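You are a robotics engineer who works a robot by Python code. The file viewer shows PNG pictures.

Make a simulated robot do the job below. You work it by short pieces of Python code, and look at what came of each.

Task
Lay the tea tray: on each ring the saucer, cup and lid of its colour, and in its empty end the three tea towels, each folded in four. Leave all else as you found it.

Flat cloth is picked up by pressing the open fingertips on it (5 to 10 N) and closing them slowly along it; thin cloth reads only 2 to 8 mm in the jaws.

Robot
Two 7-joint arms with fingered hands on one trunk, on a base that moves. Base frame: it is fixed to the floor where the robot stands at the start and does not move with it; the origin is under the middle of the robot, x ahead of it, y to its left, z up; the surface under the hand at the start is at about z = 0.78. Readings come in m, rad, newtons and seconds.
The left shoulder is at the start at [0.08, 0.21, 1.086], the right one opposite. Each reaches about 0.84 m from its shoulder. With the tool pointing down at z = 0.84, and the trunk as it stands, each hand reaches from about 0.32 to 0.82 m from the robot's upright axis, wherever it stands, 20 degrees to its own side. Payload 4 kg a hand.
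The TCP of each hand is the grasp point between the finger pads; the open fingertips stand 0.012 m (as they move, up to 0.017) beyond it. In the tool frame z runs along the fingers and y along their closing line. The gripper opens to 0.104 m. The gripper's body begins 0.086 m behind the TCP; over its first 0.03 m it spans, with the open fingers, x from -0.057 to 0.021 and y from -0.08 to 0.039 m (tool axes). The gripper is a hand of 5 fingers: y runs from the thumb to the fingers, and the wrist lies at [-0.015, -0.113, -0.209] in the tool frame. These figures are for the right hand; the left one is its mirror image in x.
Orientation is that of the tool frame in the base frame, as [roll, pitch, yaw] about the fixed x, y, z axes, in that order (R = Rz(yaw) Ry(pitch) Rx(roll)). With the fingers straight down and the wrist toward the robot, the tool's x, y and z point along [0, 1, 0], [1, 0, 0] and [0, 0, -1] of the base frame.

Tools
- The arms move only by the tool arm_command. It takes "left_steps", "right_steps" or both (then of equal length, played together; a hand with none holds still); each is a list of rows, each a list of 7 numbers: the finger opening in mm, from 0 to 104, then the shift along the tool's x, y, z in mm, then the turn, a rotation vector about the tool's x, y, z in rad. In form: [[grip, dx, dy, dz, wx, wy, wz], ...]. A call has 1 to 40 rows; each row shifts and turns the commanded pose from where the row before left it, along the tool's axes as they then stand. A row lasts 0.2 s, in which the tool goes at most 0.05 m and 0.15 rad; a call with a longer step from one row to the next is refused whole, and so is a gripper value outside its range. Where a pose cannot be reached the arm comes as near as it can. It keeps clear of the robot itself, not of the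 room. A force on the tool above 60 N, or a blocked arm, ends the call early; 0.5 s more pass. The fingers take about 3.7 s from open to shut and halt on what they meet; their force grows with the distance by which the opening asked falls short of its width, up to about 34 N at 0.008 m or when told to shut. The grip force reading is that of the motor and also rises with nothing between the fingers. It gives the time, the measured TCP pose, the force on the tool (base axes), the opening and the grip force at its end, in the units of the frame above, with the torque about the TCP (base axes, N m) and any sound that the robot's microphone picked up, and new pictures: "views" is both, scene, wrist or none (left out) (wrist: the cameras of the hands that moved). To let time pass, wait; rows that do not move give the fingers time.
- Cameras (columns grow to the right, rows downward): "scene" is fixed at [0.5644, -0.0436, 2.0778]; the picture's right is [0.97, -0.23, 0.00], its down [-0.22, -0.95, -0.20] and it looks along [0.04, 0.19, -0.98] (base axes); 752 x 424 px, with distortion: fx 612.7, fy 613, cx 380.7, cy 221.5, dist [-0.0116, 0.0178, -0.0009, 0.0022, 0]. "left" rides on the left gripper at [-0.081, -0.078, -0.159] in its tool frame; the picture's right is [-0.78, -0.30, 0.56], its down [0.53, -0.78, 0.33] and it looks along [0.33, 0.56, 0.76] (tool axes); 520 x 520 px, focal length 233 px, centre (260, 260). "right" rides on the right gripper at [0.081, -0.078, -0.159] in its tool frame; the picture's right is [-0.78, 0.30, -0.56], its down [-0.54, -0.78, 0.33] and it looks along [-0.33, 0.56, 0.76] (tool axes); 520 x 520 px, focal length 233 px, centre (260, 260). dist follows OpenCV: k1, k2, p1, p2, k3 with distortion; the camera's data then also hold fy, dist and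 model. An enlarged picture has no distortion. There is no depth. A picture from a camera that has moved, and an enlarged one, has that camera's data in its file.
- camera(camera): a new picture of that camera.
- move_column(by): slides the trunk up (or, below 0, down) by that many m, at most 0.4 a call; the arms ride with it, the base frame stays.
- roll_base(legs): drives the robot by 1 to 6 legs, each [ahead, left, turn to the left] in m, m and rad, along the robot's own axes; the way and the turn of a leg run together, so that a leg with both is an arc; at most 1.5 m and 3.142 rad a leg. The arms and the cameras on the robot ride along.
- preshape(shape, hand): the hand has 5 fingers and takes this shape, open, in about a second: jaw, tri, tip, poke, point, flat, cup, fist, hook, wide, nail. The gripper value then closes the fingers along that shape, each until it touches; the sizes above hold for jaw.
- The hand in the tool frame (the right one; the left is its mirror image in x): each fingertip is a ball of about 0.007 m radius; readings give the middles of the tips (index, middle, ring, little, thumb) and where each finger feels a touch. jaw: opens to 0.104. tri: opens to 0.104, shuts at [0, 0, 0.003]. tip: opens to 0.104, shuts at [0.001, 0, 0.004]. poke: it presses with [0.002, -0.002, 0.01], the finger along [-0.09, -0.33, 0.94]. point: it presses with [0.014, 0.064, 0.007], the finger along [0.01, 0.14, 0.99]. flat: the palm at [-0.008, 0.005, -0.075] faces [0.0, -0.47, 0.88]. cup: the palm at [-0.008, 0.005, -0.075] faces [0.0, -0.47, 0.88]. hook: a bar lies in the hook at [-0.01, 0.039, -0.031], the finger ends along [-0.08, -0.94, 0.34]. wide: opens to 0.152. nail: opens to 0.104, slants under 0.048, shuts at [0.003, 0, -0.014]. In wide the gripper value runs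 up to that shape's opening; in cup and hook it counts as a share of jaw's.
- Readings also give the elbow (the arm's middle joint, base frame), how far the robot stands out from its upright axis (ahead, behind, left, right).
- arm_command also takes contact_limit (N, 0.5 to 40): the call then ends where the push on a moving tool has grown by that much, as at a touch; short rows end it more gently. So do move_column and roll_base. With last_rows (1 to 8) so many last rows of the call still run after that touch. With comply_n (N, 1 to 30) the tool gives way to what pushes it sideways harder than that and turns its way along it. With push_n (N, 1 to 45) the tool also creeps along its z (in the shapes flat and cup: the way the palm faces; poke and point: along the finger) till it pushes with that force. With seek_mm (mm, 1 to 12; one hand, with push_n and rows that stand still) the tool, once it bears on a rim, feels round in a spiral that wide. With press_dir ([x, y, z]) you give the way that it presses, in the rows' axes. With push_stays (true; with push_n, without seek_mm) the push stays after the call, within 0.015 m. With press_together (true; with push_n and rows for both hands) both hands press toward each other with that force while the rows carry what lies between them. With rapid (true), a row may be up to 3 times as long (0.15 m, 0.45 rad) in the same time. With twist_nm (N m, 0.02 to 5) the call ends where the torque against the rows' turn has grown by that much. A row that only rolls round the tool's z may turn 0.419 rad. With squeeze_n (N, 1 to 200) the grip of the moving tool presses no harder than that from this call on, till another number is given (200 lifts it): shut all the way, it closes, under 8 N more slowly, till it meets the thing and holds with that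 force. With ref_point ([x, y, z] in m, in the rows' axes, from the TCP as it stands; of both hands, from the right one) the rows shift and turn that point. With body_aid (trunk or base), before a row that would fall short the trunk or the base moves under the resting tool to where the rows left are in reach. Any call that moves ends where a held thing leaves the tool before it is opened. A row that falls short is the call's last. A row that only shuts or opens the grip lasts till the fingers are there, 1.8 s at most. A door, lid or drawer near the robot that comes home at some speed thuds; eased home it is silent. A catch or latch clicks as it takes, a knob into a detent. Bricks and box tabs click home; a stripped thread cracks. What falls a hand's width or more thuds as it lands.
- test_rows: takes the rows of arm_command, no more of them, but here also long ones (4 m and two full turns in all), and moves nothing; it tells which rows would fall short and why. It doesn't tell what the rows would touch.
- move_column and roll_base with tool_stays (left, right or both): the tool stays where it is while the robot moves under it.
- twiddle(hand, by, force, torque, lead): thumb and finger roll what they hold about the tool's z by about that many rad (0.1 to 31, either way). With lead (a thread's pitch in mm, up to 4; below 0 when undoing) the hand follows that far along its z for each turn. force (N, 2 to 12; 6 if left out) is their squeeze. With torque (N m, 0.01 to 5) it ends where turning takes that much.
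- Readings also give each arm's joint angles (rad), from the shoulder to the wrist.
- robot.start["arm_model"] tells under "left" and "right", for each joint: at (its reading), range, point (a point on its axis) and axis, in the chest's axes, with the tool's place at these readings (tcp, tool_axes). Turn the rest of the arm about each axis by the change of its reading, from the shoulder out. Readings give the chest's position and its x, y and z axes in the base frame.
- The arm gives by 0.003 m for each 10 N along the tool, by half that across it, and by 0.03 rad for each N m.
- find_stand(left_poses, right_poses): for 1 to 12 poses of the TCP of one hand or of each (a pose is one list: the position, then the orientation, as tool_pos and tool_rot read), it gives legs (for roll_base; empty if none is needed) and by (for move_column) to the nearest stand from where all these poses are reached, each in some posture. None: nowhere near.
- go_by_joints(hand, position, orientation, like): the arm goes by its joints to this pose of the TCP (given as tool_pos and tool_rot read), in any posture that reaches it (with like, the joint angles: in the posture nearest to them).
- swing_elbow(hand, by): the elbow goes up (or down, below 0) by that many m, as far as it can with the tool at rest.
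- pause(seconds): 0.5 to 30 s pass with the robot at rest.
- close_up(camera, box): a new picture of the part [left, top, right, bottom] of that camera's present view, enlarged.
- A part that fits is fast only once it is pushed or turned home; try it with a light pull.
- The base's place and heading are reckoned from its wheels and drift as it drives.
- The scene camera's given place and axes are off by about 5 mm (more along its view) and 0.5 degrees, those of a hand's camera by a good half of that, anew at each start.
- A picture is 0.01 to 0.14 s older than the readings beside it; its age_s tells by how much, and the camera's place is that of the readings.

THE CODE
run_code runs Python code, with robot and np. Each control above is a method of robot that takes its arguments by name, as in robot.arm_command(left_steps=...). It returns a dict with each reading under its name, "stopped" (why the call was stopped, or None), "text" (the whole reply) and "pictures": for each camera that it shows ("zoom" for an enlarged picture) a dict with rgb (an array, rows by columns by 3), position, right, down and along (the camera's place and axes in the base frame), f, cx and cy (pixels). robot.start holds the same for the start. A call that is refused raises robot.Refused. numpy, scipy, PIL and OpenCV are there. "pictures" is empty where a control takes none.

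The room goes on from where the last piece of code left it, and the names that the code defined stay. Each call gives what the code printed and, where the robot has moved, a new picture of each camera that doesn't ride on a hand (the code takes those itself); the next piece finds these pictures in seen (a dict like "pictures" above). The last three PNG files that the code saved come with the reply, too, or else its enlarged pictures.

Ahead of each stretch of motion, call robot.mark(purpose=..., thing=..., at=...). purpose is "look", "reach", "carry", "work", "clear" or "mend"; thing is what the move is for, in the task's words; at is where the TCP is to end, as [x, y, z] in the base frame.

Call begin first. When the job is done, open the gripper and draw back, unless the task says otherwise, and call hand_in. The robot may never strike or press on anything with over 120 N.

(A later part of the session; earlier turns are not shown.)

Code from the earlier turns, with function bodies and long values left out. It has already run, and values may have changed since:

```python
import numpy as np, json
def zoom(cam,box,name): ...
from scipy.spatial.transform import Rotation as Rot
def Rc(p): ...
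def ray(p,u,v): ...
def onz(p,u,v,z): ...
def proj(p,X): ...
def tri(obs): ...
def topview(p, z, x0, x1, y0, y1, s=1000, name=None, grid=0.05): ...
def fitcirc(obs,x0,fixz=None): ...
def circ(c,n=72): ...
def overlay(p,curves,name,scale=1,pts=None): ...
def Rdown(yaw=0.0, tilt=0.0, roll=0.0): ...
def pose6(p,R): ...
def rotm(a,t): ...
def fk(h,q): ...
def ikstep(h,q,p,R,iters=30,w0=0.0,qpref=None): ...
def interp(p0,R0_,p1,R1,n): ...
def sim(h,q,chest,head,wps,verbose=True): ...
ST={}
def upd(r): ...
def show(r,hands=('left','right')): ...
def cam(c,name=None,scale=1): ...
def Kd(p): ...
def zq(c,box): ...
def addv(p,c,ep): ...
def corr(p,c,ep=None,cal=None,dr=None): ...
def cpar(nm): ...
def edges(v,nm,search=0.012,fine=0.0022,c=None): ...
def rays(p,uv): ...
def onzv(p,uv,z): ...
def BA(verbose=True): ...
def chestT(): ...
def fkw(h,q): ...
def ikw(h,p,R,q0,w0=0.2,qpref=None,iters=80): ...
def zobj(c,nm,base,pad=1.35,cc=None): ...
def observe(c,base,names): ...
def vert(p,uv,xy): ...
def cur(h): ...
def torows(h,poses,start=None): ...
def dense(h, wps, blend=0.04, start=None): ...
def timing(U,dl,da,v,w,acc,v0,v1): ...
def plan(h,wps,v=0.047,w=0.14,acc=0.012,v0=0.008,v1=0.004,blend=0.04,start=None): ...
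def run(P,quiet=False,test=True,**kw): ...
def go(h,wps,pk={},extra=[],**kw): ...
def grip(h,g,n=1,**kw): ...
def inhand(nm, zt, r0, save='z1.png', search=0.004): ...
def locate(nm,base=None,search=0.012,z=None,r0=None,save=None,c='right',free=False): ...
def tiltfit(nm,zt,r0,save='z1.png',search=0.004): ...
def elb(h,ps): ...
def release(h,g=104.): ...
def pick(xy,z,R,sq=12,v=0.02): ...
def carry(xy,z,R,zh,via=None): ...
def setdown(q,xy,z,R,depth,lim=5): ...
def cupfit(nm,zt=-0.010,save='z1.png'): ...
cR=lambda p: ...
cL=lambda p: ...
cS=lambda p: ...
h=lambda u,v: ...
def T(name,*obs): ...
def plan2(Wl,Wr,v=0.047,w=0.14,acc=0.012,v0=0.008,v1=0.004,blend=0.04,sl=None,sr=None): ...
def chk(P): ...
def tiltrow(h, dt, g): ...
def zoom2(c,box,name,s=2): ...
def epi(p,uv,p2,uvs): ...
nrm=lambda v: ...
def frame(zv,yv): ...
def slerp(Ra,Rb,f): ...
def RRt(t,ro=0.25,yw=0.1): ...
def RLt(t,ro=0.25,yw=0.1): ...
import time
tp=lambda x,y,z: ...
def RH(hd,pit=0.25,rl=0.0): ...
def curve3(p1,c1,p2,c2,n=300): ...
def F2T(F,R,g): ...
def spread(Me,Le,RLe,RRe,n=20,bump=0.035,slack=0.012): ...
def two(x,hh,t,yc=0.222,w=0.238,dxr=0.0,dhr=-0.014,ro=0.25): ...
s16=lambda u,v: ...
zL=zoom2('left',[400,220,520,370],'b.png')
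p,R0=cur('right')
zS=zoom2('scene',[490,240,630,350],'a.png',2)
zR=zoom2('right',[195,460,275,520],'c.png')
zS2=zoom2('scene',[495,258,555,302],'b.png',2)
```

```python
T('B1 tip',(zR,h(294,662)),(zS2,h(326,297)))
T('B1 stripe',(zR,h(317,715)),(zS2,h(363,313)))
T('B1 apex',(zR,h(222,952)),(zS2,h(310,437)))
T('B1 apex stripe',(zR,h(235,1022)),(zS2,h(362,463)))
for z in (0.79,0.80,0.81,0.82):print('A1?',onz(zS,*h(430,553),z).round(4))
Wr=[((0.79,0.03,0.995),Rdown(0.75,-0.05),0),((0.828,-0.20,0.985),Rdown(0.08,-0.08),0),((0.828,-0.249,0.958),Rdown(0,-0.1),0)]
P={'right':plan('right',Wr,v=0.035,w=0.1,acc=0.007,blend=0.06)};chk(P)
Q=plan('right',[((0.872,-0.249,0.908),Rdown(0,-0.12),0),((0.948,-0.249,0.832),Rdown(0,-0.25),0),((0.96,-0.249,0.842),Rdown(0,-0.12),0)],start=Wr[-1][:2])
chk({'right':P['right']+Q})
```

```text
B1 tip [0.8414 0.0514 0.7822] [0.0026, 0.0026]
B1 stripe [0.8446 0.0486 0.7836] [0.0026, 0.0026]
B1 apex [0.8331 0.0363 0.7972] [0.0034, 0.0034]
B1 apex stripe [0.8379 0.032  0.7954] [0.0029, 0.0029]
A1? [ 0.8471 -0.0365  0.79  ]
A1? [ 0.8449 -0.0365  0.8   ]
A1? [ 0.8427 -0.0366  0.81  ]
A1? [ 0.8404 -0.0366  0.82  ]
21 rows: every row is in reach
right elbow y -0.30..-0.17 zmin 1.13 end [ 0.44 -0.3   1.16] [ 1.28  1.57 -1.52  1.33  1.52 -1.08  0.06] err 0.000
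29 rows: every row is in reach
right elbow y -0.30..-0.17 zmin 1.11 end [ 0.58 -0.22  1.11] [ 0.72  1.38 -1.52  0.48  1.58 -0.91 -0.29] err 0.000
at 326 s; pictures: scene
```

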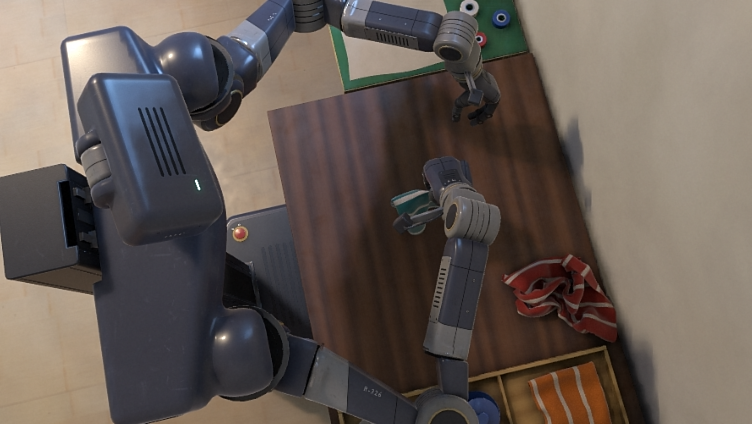

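```python
robot.mark(purpose='carry',thing='teal tea towel',at=[0.948,-0.249,0.832])
pl,Rl=cur('left');Rv=Rdown(-1.0,0.25,-0.1);pv=np.array([0.82,0.16,0.90])
Wl=[(pl+(pv-pl)*0.3+[0,0,0.01],slerp(Rl,Rv,0.3),24),(pl+(pv-pl)*0.9+[0,0,0.005],slerp(Rl,Rv,0.9),26),(pv,Rv,26)]
P=plan2(Wl,Wr,v=0.035,w=0.1,acc=0.007,blend=0.06);chk(P)
r=run(P)
time.sleep(3)
R=cam('right','r.png',2);L=cam('left','l.png',2)
zS=zoom2('scene',[460,300,640,424],'a.png',2)
```

```text
21 rows: every row is in reach
left elbow y 0.55..0.61 zmin 1.01 end [0.58 0.55 1.01] [ 0.48  1.04 -1.3   1.47  1.25 -0.88 -0.19] err 0.000
right elbow y -0.30..-0.17 zmin 1.13 end [ 0.44 -0.3   1.16] [ 1.28  1.57 -1.52  1.33  1.52 -1.08  0.06] err 0.000
t 331.4 stopped None
 left pos [0.8197, 0.1608, 0.9007] rot [2.891, 0.105, 0.551] F [1.3, 1.6, 0.4] gap 0.0264 gf 0.0 elb [0.582, 0.549, 1.006] q [0.478, 1.03, -1.286, 1.478, 1.241, -0.89, -0.18]
 right pos [0.8301, -0.2484, 0.959] rot [-3.044, 0.004, 1.575] F [0.4, -0.2, 1.2] gap 0.0051 gf 11.1 elb [0.437, -0.299, 1.1621] q [1.279, 1.564, -1.508, 1.332, 1.515, -1.08, 0.058]
 left joints allow a turn about the tool's z of: [2.269, -3.491]
 right joints allow a turn about the tool's z of: [2.443, -1.396]
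at 332 s; pictures: scene, r.png, l.png, a.png
```

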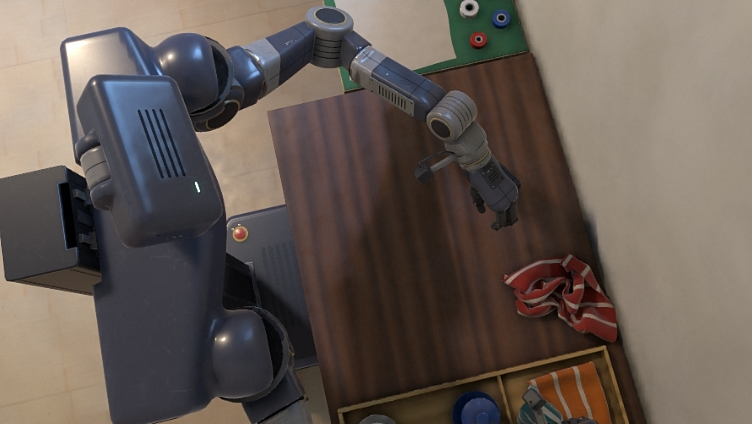

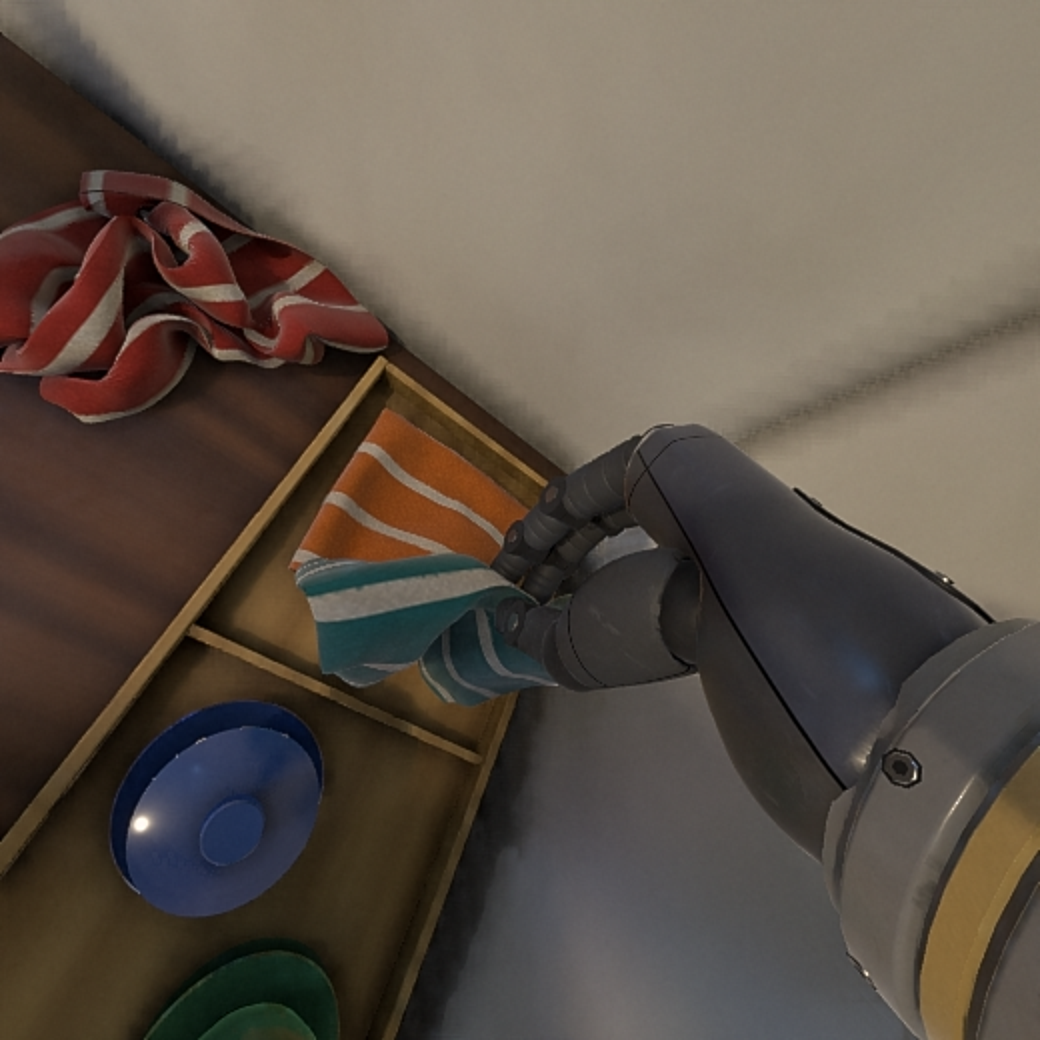

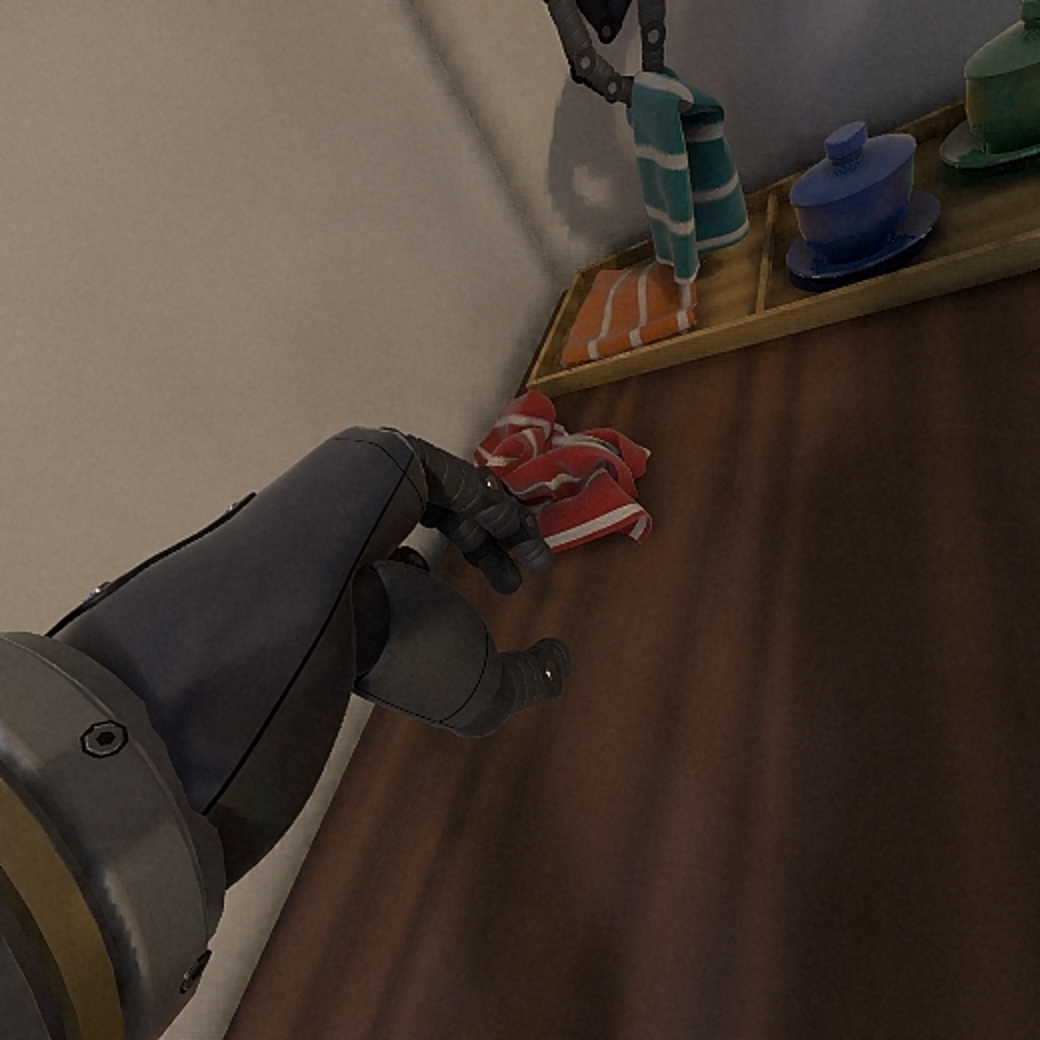

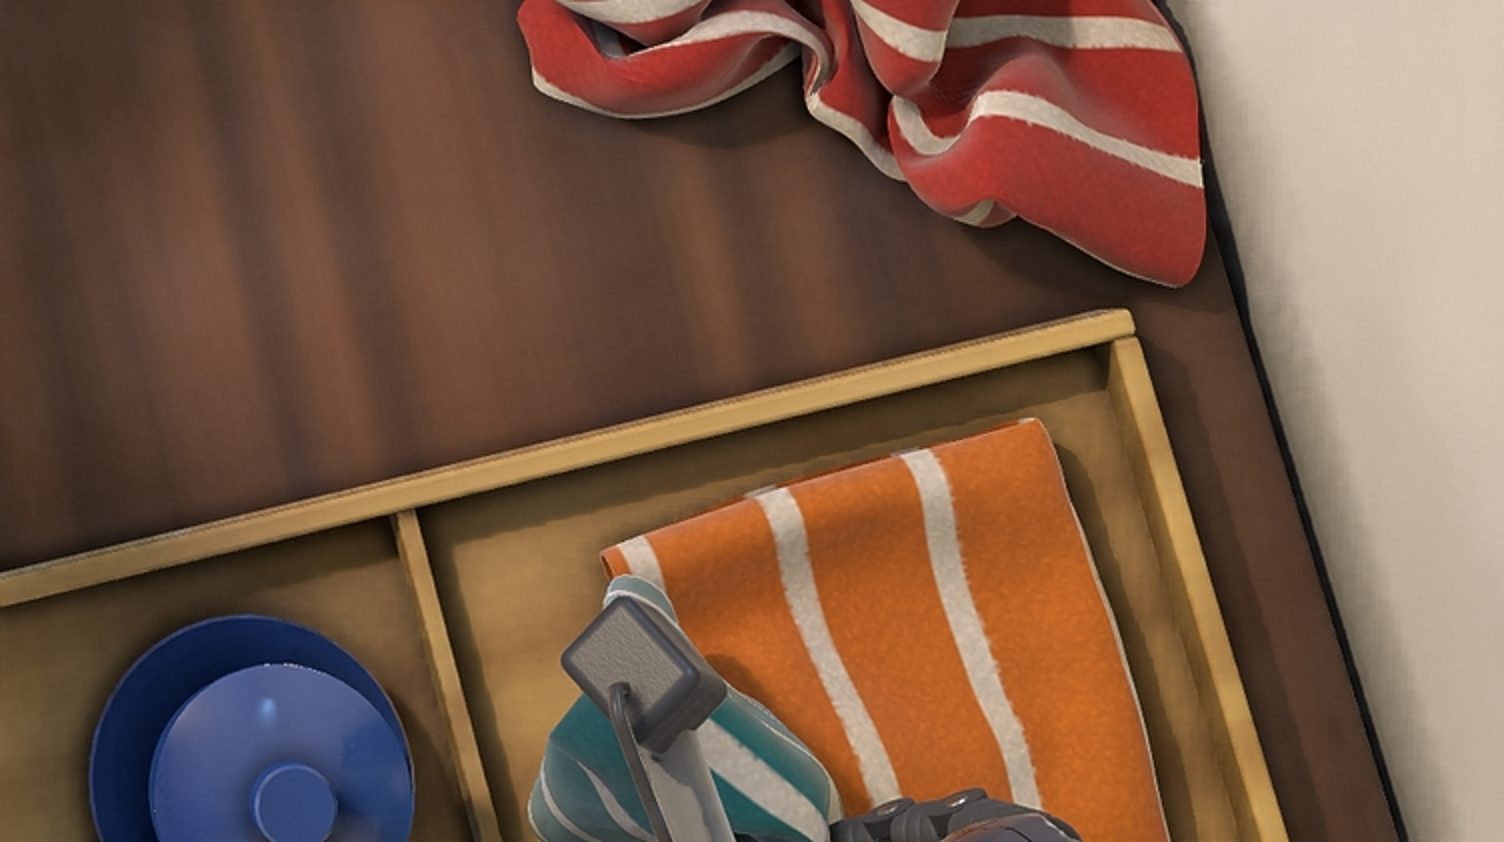

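```python
zL=zoom2('left',[250,15,425,190],'b.png')
zR=zoom2('right',[135,195,315,375],'c.png')
```

```text
at 332 s; pictures: b.png, c.png
```

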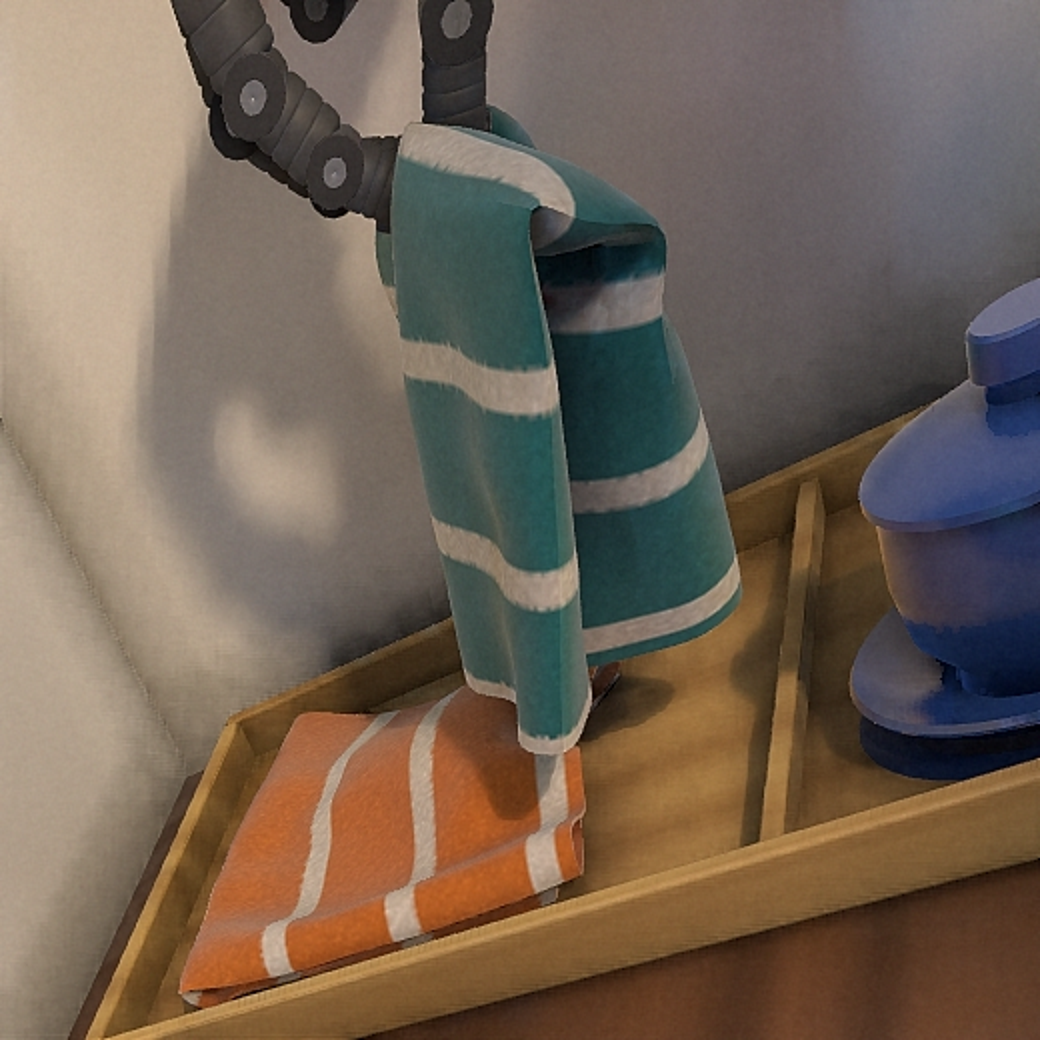

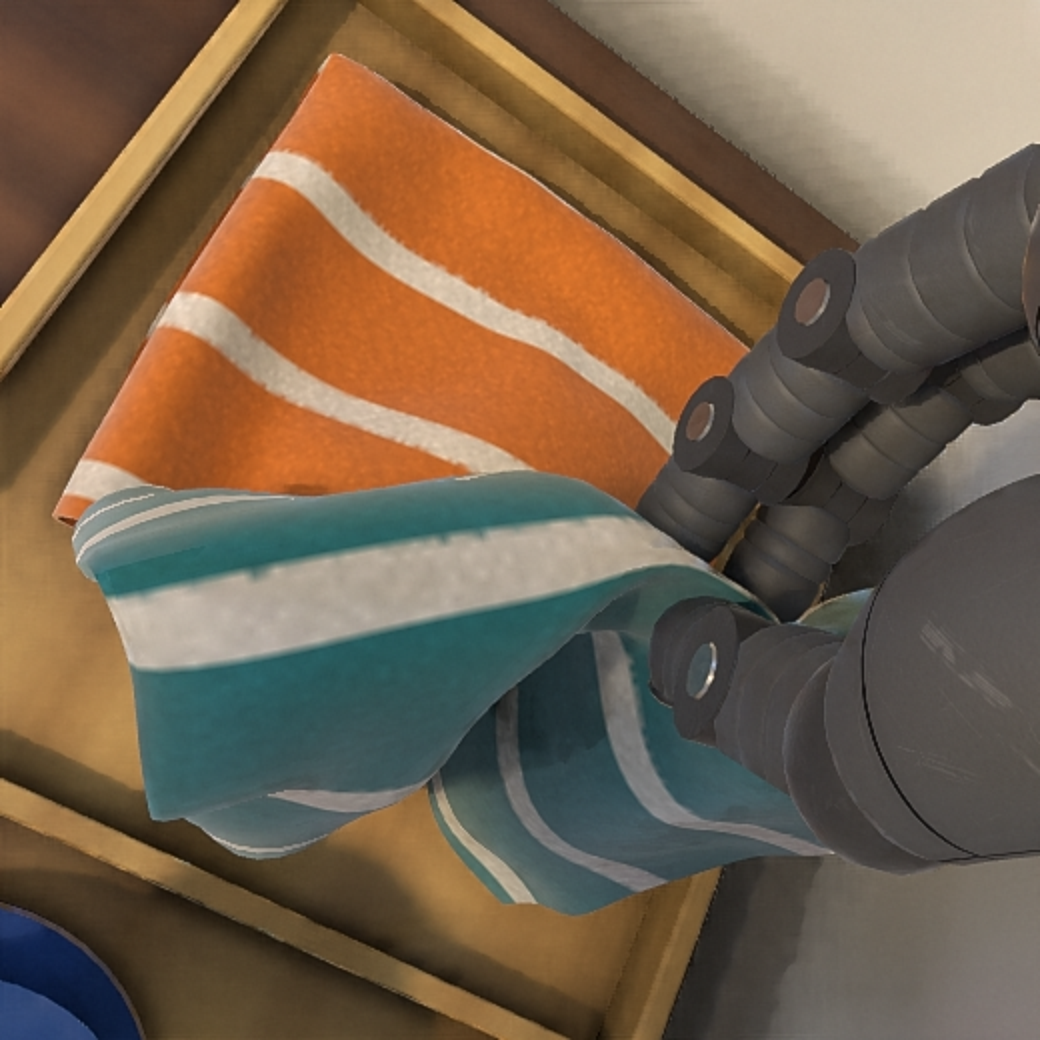

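```python
T('teal A low left',(zL,h(548,752)),(zR,h(76,540)))
T('teal spine end',(zL,h(535,207)),(zR,h(100,580)))
T('teal kink',(zL,h(663,232)),(zR,h(152,819)))
T('teal bulge low',(zL,h(741,597)),(zR,h(262,857)))
T('or near-left',(zL,h(583,876)),(zR,h(55,517)))
T('or far-left',(zL,h(182,992)),(zR,h(333,55)))
T('or s4 left',(zL,h(278,975)),(zR,h(262,163)))
T('or s5 left',(zL,h(404,940)),(zR,h(168,308)))
print(cur('right')[0])
c=curve3(zL,[(400,890),(425,860),(420,790),(422,735),(435,710)],zR,[(168,308),(215,322),(270,370),(340,410),(440,440),(520,468)])
c=curve3(zL,[(275,925),(312,890),(325,810),(345,755),(385,717)],zR,[(262,163),(310,180),(370,245),(450,295),(540,335),(620,390),(675,440)])
```

```text
teal A low left [ 0.8236 -0.1788  0.834 ] [0.0017, 0.0017]
teal spine end [ 0.7945 -0.1806  0.9533] [0.0022, 0.0022]
teal kink [ 0.7755 -0.2034  0.9301] [0.002, 0.002]
teal bulge low [ 0.7834 -0.2448  0.8238] [0.0021, 0.0021]
or near-left [ 0.8289 -0.1744  0.7952] [0.0027, 0.0027]
or far-left [ 0.9648 -0.1661  0.8037] [0.0021, 0.0021]
or s4 left [ 0.9294 -0.1671  0.7982] [0.0023, 0.0023]
or s5 left [ 0.8845 -0.1686  0.7959] [0.0022, 0.0022]
[ 0.8301 -0.2484  0.959 ]
(400, 890) [253. 355.] [ 0.8862 -0.1902  0.8001] 0.0000
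(425, 860) [340. 410.] [ 0.8869 -0.2161  0.7928] 0.0031
(420, 790) [340. 410.] [ 0.8774 -0.2124  0.8194] 0.0025
(422, 735) [340. 410.] [ 0.87   -0.21    0.8378] 0.0039
(435, 710) [340. 410.] [ 0.8653 -0.2094  0.8445] 0.0081
(275, 925) [334. 206.] [ 0.93   -0.1866  0.8044] 0.0000
(312, 890) [548. 341.] [ 0.9501 -0.2614  0.7696] 0.0000
(325, 810) [610. 383.] [ 0.939  -0.2784  0.7904] 0.0000
(345, 755) [670. 435.] [ 0.9318 -0.2989  0.7982] 0.0000
(385, 717) [675. 440.] [ 0.9179 -0.2966  0.8094] 0.0144
at 332 s; pictures: none, as the robot has not moved
```

```python
r=go('right',[((0.834,-0.249,0.932),Rdown(0,-0.1),0),((0.874,-0.249,0.911),Rdown(0,-0.12),0),((0.90,-0.249,0.884),Rdown(0,-0.17),0)],pk=dict(v=0.014,acc=0.005,v0=0.006,v1=0.006,blend=0.012))
time.sleep(1)
zL=zoom2('left',[235,30,410,205],'b.png')
zR=zoom2('right',[110,220,330,440],'c.png')
zS=zoom2('scene',[460,300,640,424],'a.png',2)
```

```text
t 334.6 stopped None
 right pos [0.8994, -0.2484, 0.8843] rot [-2.972, -0.003, 1.57] F [-0.2, -0.3, -0.2] gap 0.0051 gf 11.3 elb [0.52, -0.264, 1.131] q [0.977, 1.459, -1.573, 0.904, 1.522, -1.023, -0.075]
 right joints allow a turn about the tool's z of: [1.745, -0.698]
at 336 s; pictures: scene, b.png, c.png, a.png
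```

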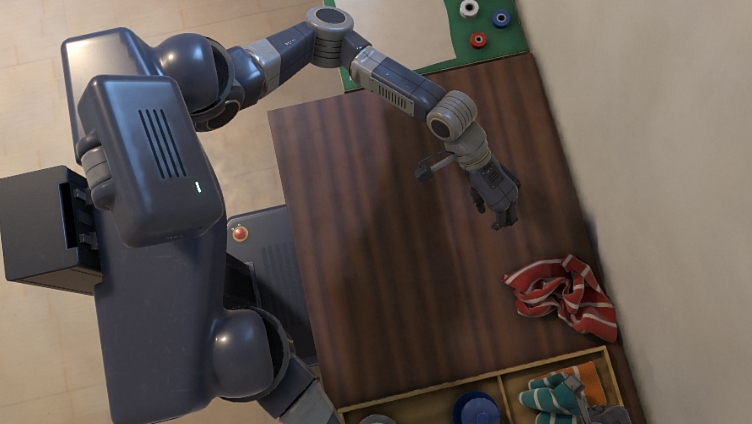

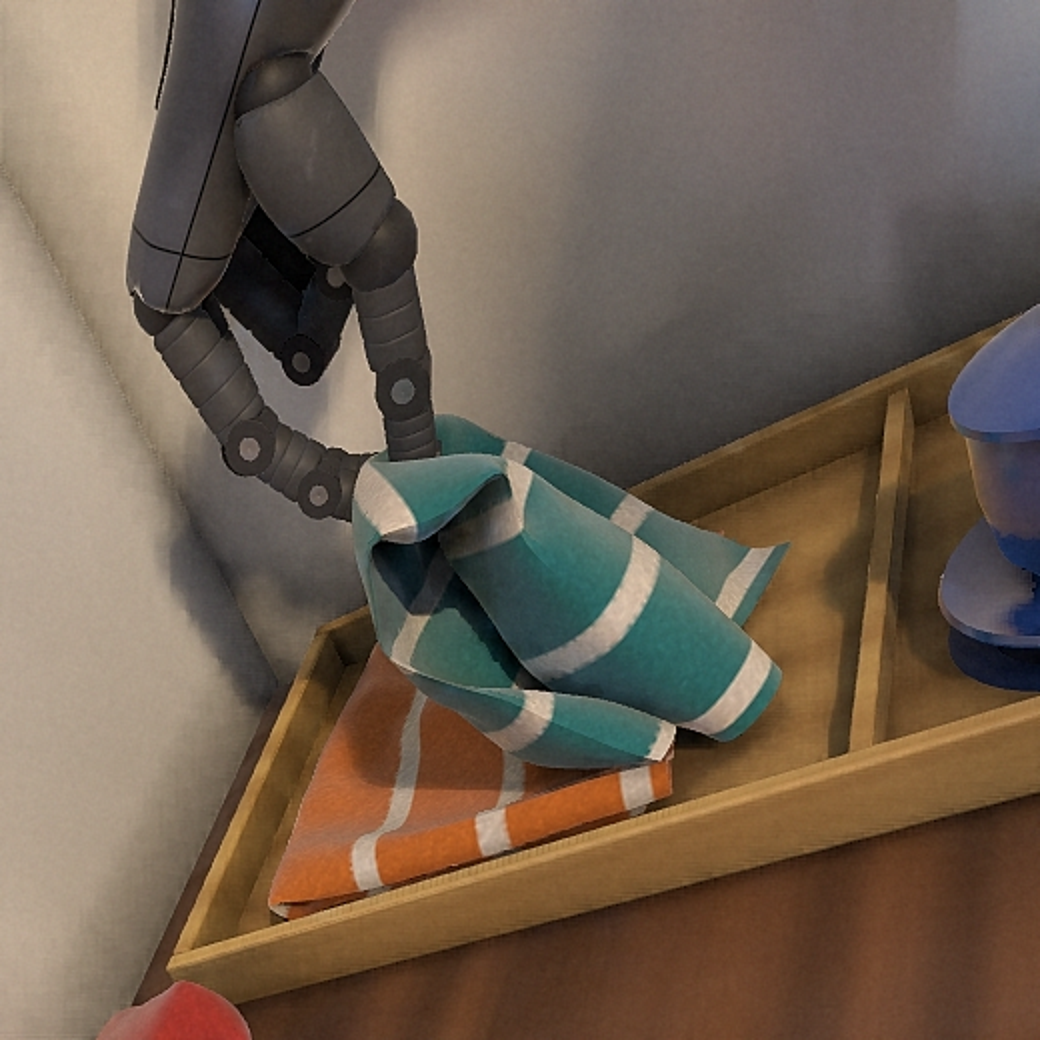

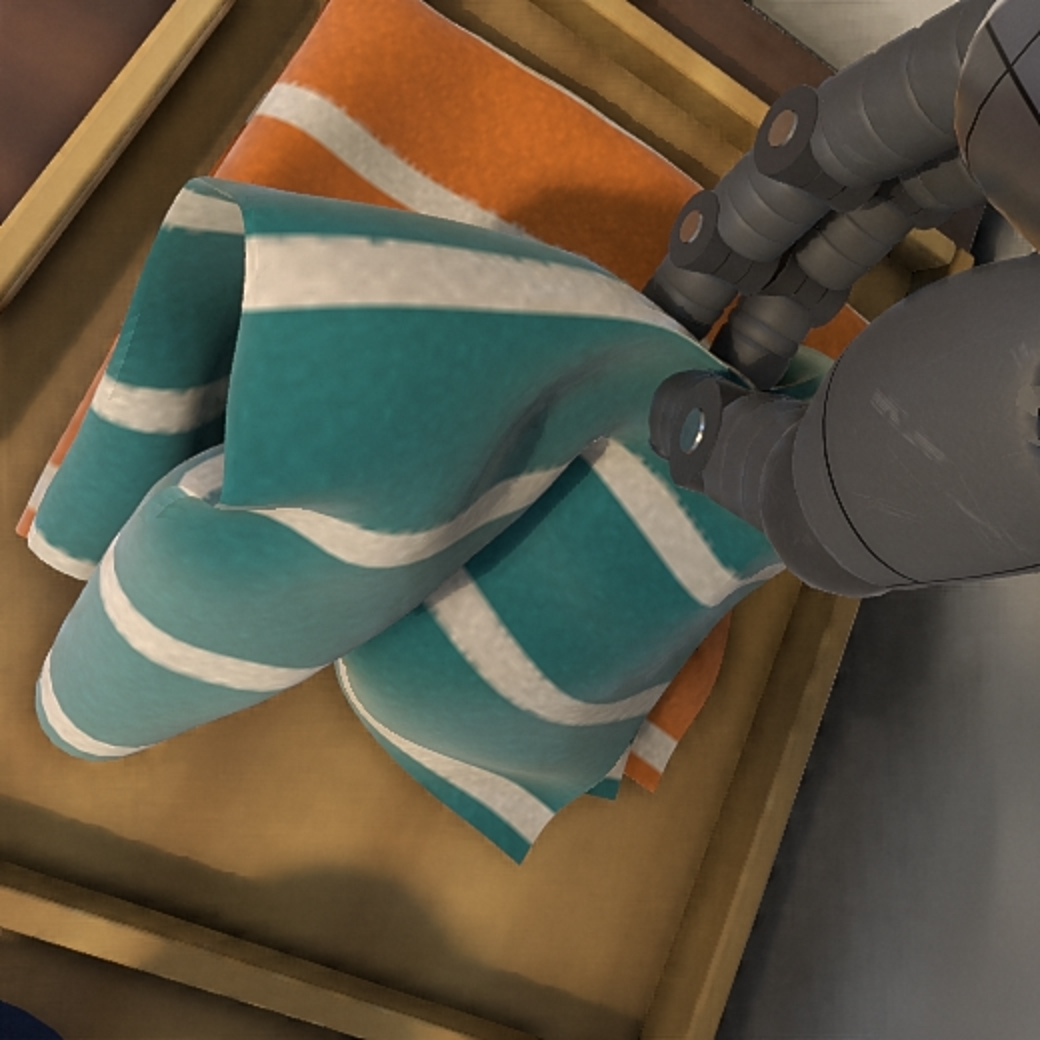

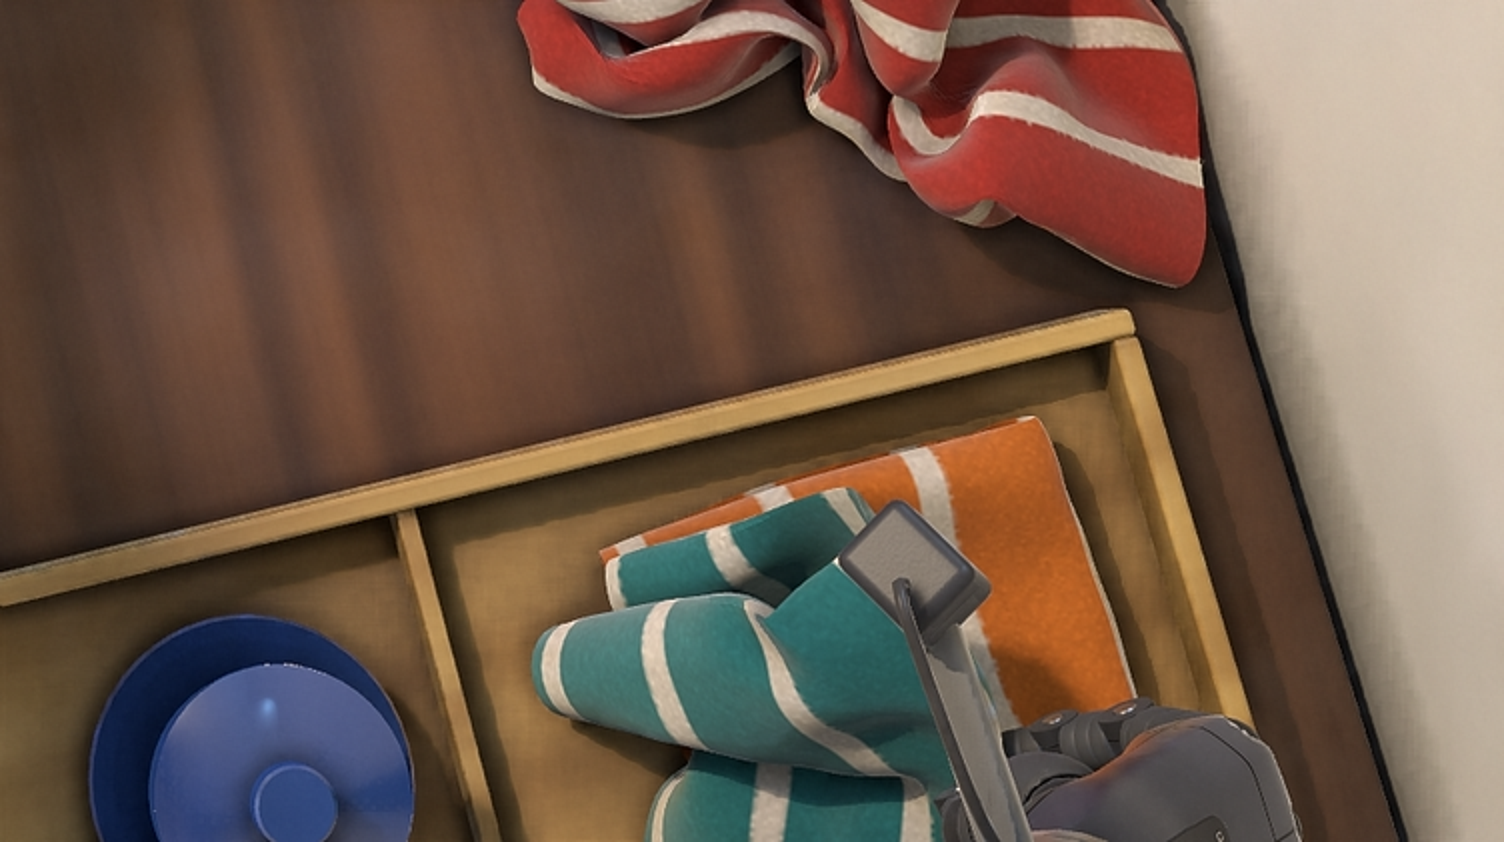

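```python
def LH(hd,pit=0.25,rl=0.0):
    hd=np.radians(hd);z=np.array([np.cos(hd)*np.cos(pit),np.sin(hd)*np.cos(pit),-np.sin(pit)]);y=np.array([-np.sin(hd),np.cos(hd),0])
    return frame(z,y)@Rot.from_euler('z',rl).as_matrix()
robot.mark(purpose='mend',thing='teal tea towel (upper half rolled under; straighten its edge)',at=[0.82,-0.09,0.995])
pl,Rl=cur('left');Rv=LH(-70,0.35);pv=np.array([0.755,0.075,0.985])
Wr=[((0.868,-0.249,0.925),Rdown(0,-0.1),0),((0.845,-0.24,0.985),Rdown(0,-0.04),0),((0.82,-0.09,0.995),Rdown(0,0.0),0)]
Wl=[(pl+(pv-pl)*0.25,slerp(Rl,Rv,0.25),34),(pl+(pv-pl)*0.55,slerp(Rl,Rv,0.55),42),(pv,Rv,54)]
P=plan2(Wl,Wr,v=0.025,w=0.12,acc=0.007,blend=0.035);chk(P)
```

```text
16 rows: every row is in reach
left elbow y 0.43..0.55 zmin 0.87 end [0.44 0.43 0.87] [ 0.05  0.29 -0.9   1.94 -0.24 -0.9   1.81] err 0.000
right elbow y -0.30..-0.27 zmin 1.13 end [ 0.47 -0.29  1.2 ] [ 1.17  1.7  -1.52  1.75  1.31 -1.07  0.7 ] err 0.000
at 336 s; pictures: scene
```

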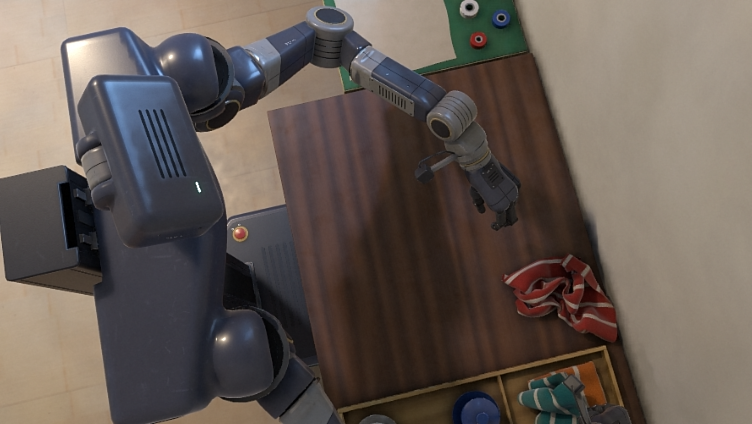

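```python
for zz,pit,hd in ((1.04,0.45,-70),(1.04,0.5,-80),(1.06,0.5,-70),(1.06,0.4,-85)):
    Rv=LH(hd,pit);pv=np.array([0.79,-0.03,zz-0.015])-0.10*Rv[:,2]
    Wr=[((0.868,-0.249,0.925),Rdown(0,-0.1),0),((0.845,-0.24,0.985),Rdown(0,-0.04),0),((0.82,-0.09,zz),Rdown(0,0.0),0)]
    Wl=[(pl+(pv-pl)*0.25,slerp(Rl,Rv,0.25),34),(pl+(pv-pl)*0.55,slerp(Rl,Rv,0.55),42),(pv,Rv,54)]
    P=plan2(Wl,Wr,v=0.025,w=0.12,acc=0.007,blend=0.035)
    Q=plan('left',[(pv+0.10*Rv[:,2],Rv,54)],start=(pv,Rv))
    print(zz,pit,hd,'cam gap',np.linalg.norm(Q[-1][0]+Rv@[-0.081,-0.078,-0.159]-(np.array(Wr[-1][0])+Rdown(0)@[0.081,-0.078,-0.159])).round(3))
    elb('left',P['left']+Q);elb('right',P['right'])
```

```text
1.04 0.45 -70 cam gap 0.088
left elbow y 0.37..0.55 zmin 0.93 end [0.57 0.37 0.95] [-0.28  0.81 -0.89  1.59 -0.16 -1.16  2.07] err 0.000
right elbow y -0.30..-0.27 zmin 1.13 end [ 0.47 -0.29  1.22] [ 1.17  1.79 -1.44  1.72  1.43 -1.14  0.65] err 0.000
1.04 0.5 -80 cam gap 0.084
left elbow y 0.39..0.55 zmin 0.96 end [0.59 0.39 0.96] [-0.16  0.87 -0.94  1.58  0.11 -1.05  1.88] err 0.000
right elbow y -0.30..-0.27 zmin 1.13 end [ 0.47 -0.29  1.22] [ 1.17  1.79 -1.44  1.72  1.43 -1.13  0.65] err 0.000
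1.06 0.5 -70 cam gap 0.081
left elbow y 0.36..0.55 zmin 0.95 end [0.59 0.36 0.97] [-0.28  0.92 -0.91  1.58 -0.06 -1.26  2.06] err 0.000
right elbow y -0.30..-0.27 zmin 1.13 end [ 0.47 -0.28  1.24] [ 1.17  1.83 -1.4   1.7   1.48 -1.17  0.63] err 0.000
1.06 0.4 -85 cam gap 0.102
left elbow y 0.40..0.55 zmin 0.95 end [0.58 0.4  0.96] [-0.11  0.85 -0.91  1.6   0.22 -0.91  1.8 ] err 0.000
right elbow y -0.30..-0.27 zmin 1.13 end [ 0.47 -0.28  1.24] [ 1.17  1.83 -1.4   1.7   1.48 -1.17  0.63] err 0.000
at 336 s; pictures: none, as the robot has not moved
```

```python
zz=1.05;Rv=LH(-75,0.45);pv=np.array([0.79,-0.03,zz-0.015])-0.10*Rv[:,2]
Wr=[((0.868,-0.249,0.925),Rdown(0,-0.1),0),((0.845,-0.24,0.99),Rdown(0,-0.04),0),((0.82,-0.09,zz),Rdown(0,0.0),0)]
Wl=[(pl+(pv-pl)*0.25,slerp(Rl,Rv,0.25),34),(pl+(pv-pl)*0.55,slerp(Rl,Rv,0.55),42),(pv,Rv,54)]
P=plan2(Wl,Wr,v=0.025,w=0.12,acc=0.007,blend=0.035)
robot.mark(purpose='mend',thing='teal tea towel (upper half rolled under; straighten its edge)',at=[0.82,-0.09,zz])
r=run(P)
time.sleep(3)
R=cam('right','r.png',2);L=cam('left','l.png',2)
zS=zoom2('scene',[420,230,640,424],'a.png',2)
```

```text
t 339.7 stopped None
 left pos [0.7657, 0.0569, 1.0773] rot [3.138, 1.119, 1.829] F [2.5, 1.3, 0.1] gap 0.0528 gf 0.1 elb [0.568, 0.426, 0.942] q [-0.023, 0.78, -0.866, 1.932, 0.11, -1.285, 1.817]
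 right pos [0.8207, -0.0902, 1.0502] rot [-3.133, 0.002, 1.569] F [1.2, -0.1, 0.0] gap 0.0051 gf 10.9 elb [0.471, -0.284, 1.215] q [1.157, 1.752, -1.368, 1.705, 1.415, -1.215, 0.627]
 left joints allow a turn about the tool's z of: [4.363, -1.571]
 right joints allow a turn about the tool's z of: [0.0, -2.094]
at 342 s; pictures: scene, r.png, l.png, a.png
```

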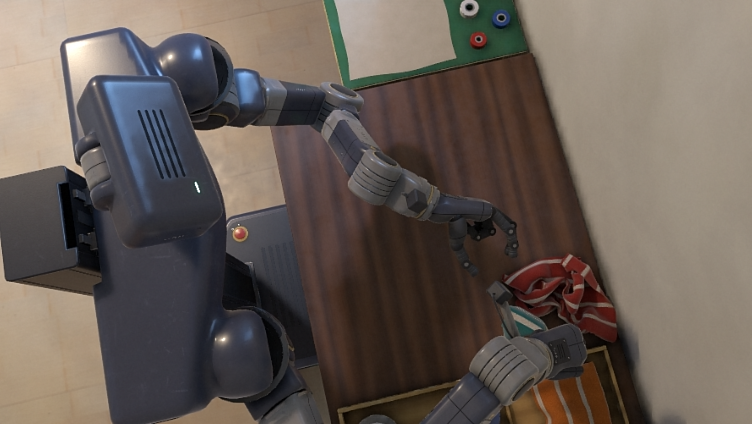

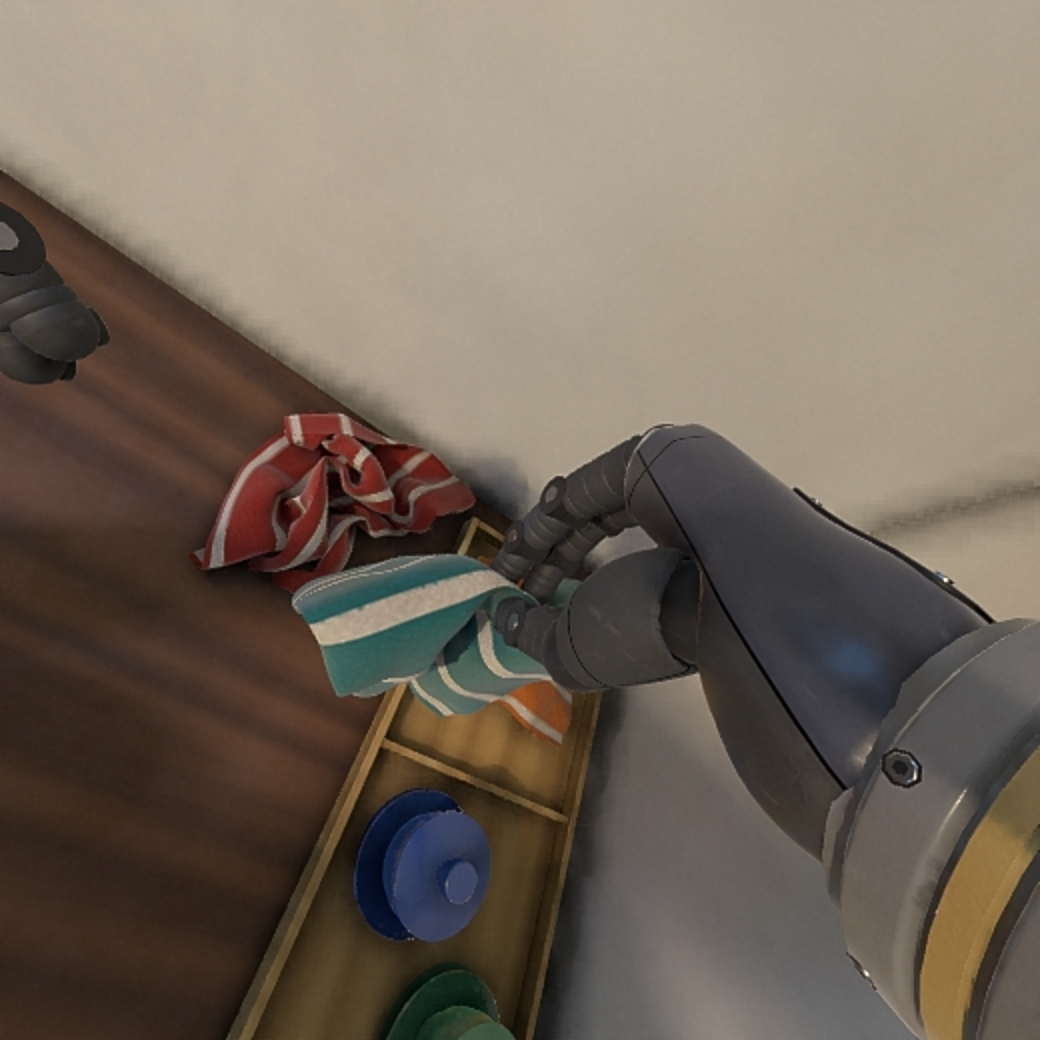

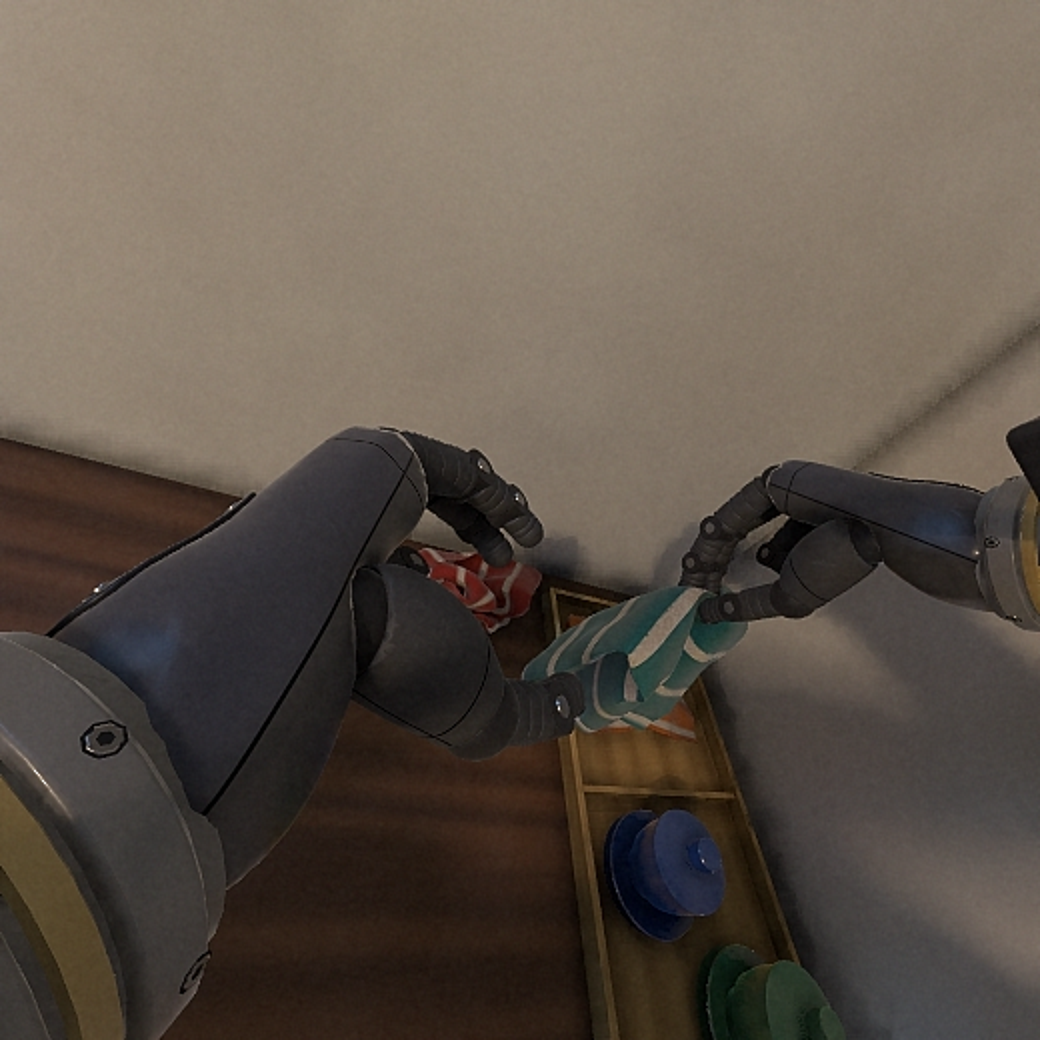

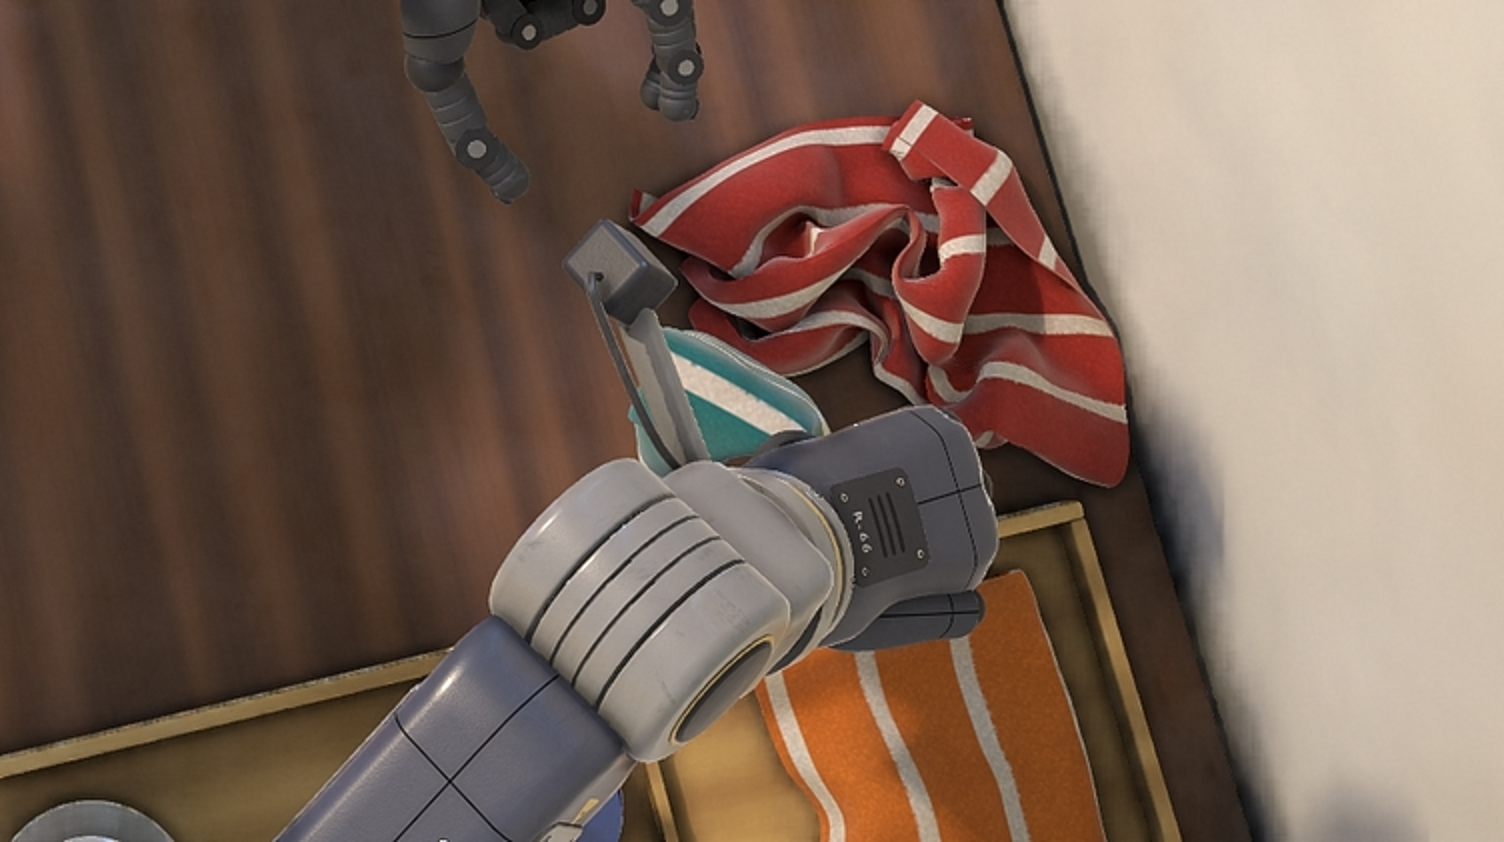

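```python
zL=zoom2('left',[255,265,385,395],'b.png')
zR=zoom2('right',[135,235,295,395],'c.png')
```

```text
at 342 s; pictures: b.png, c.png
```

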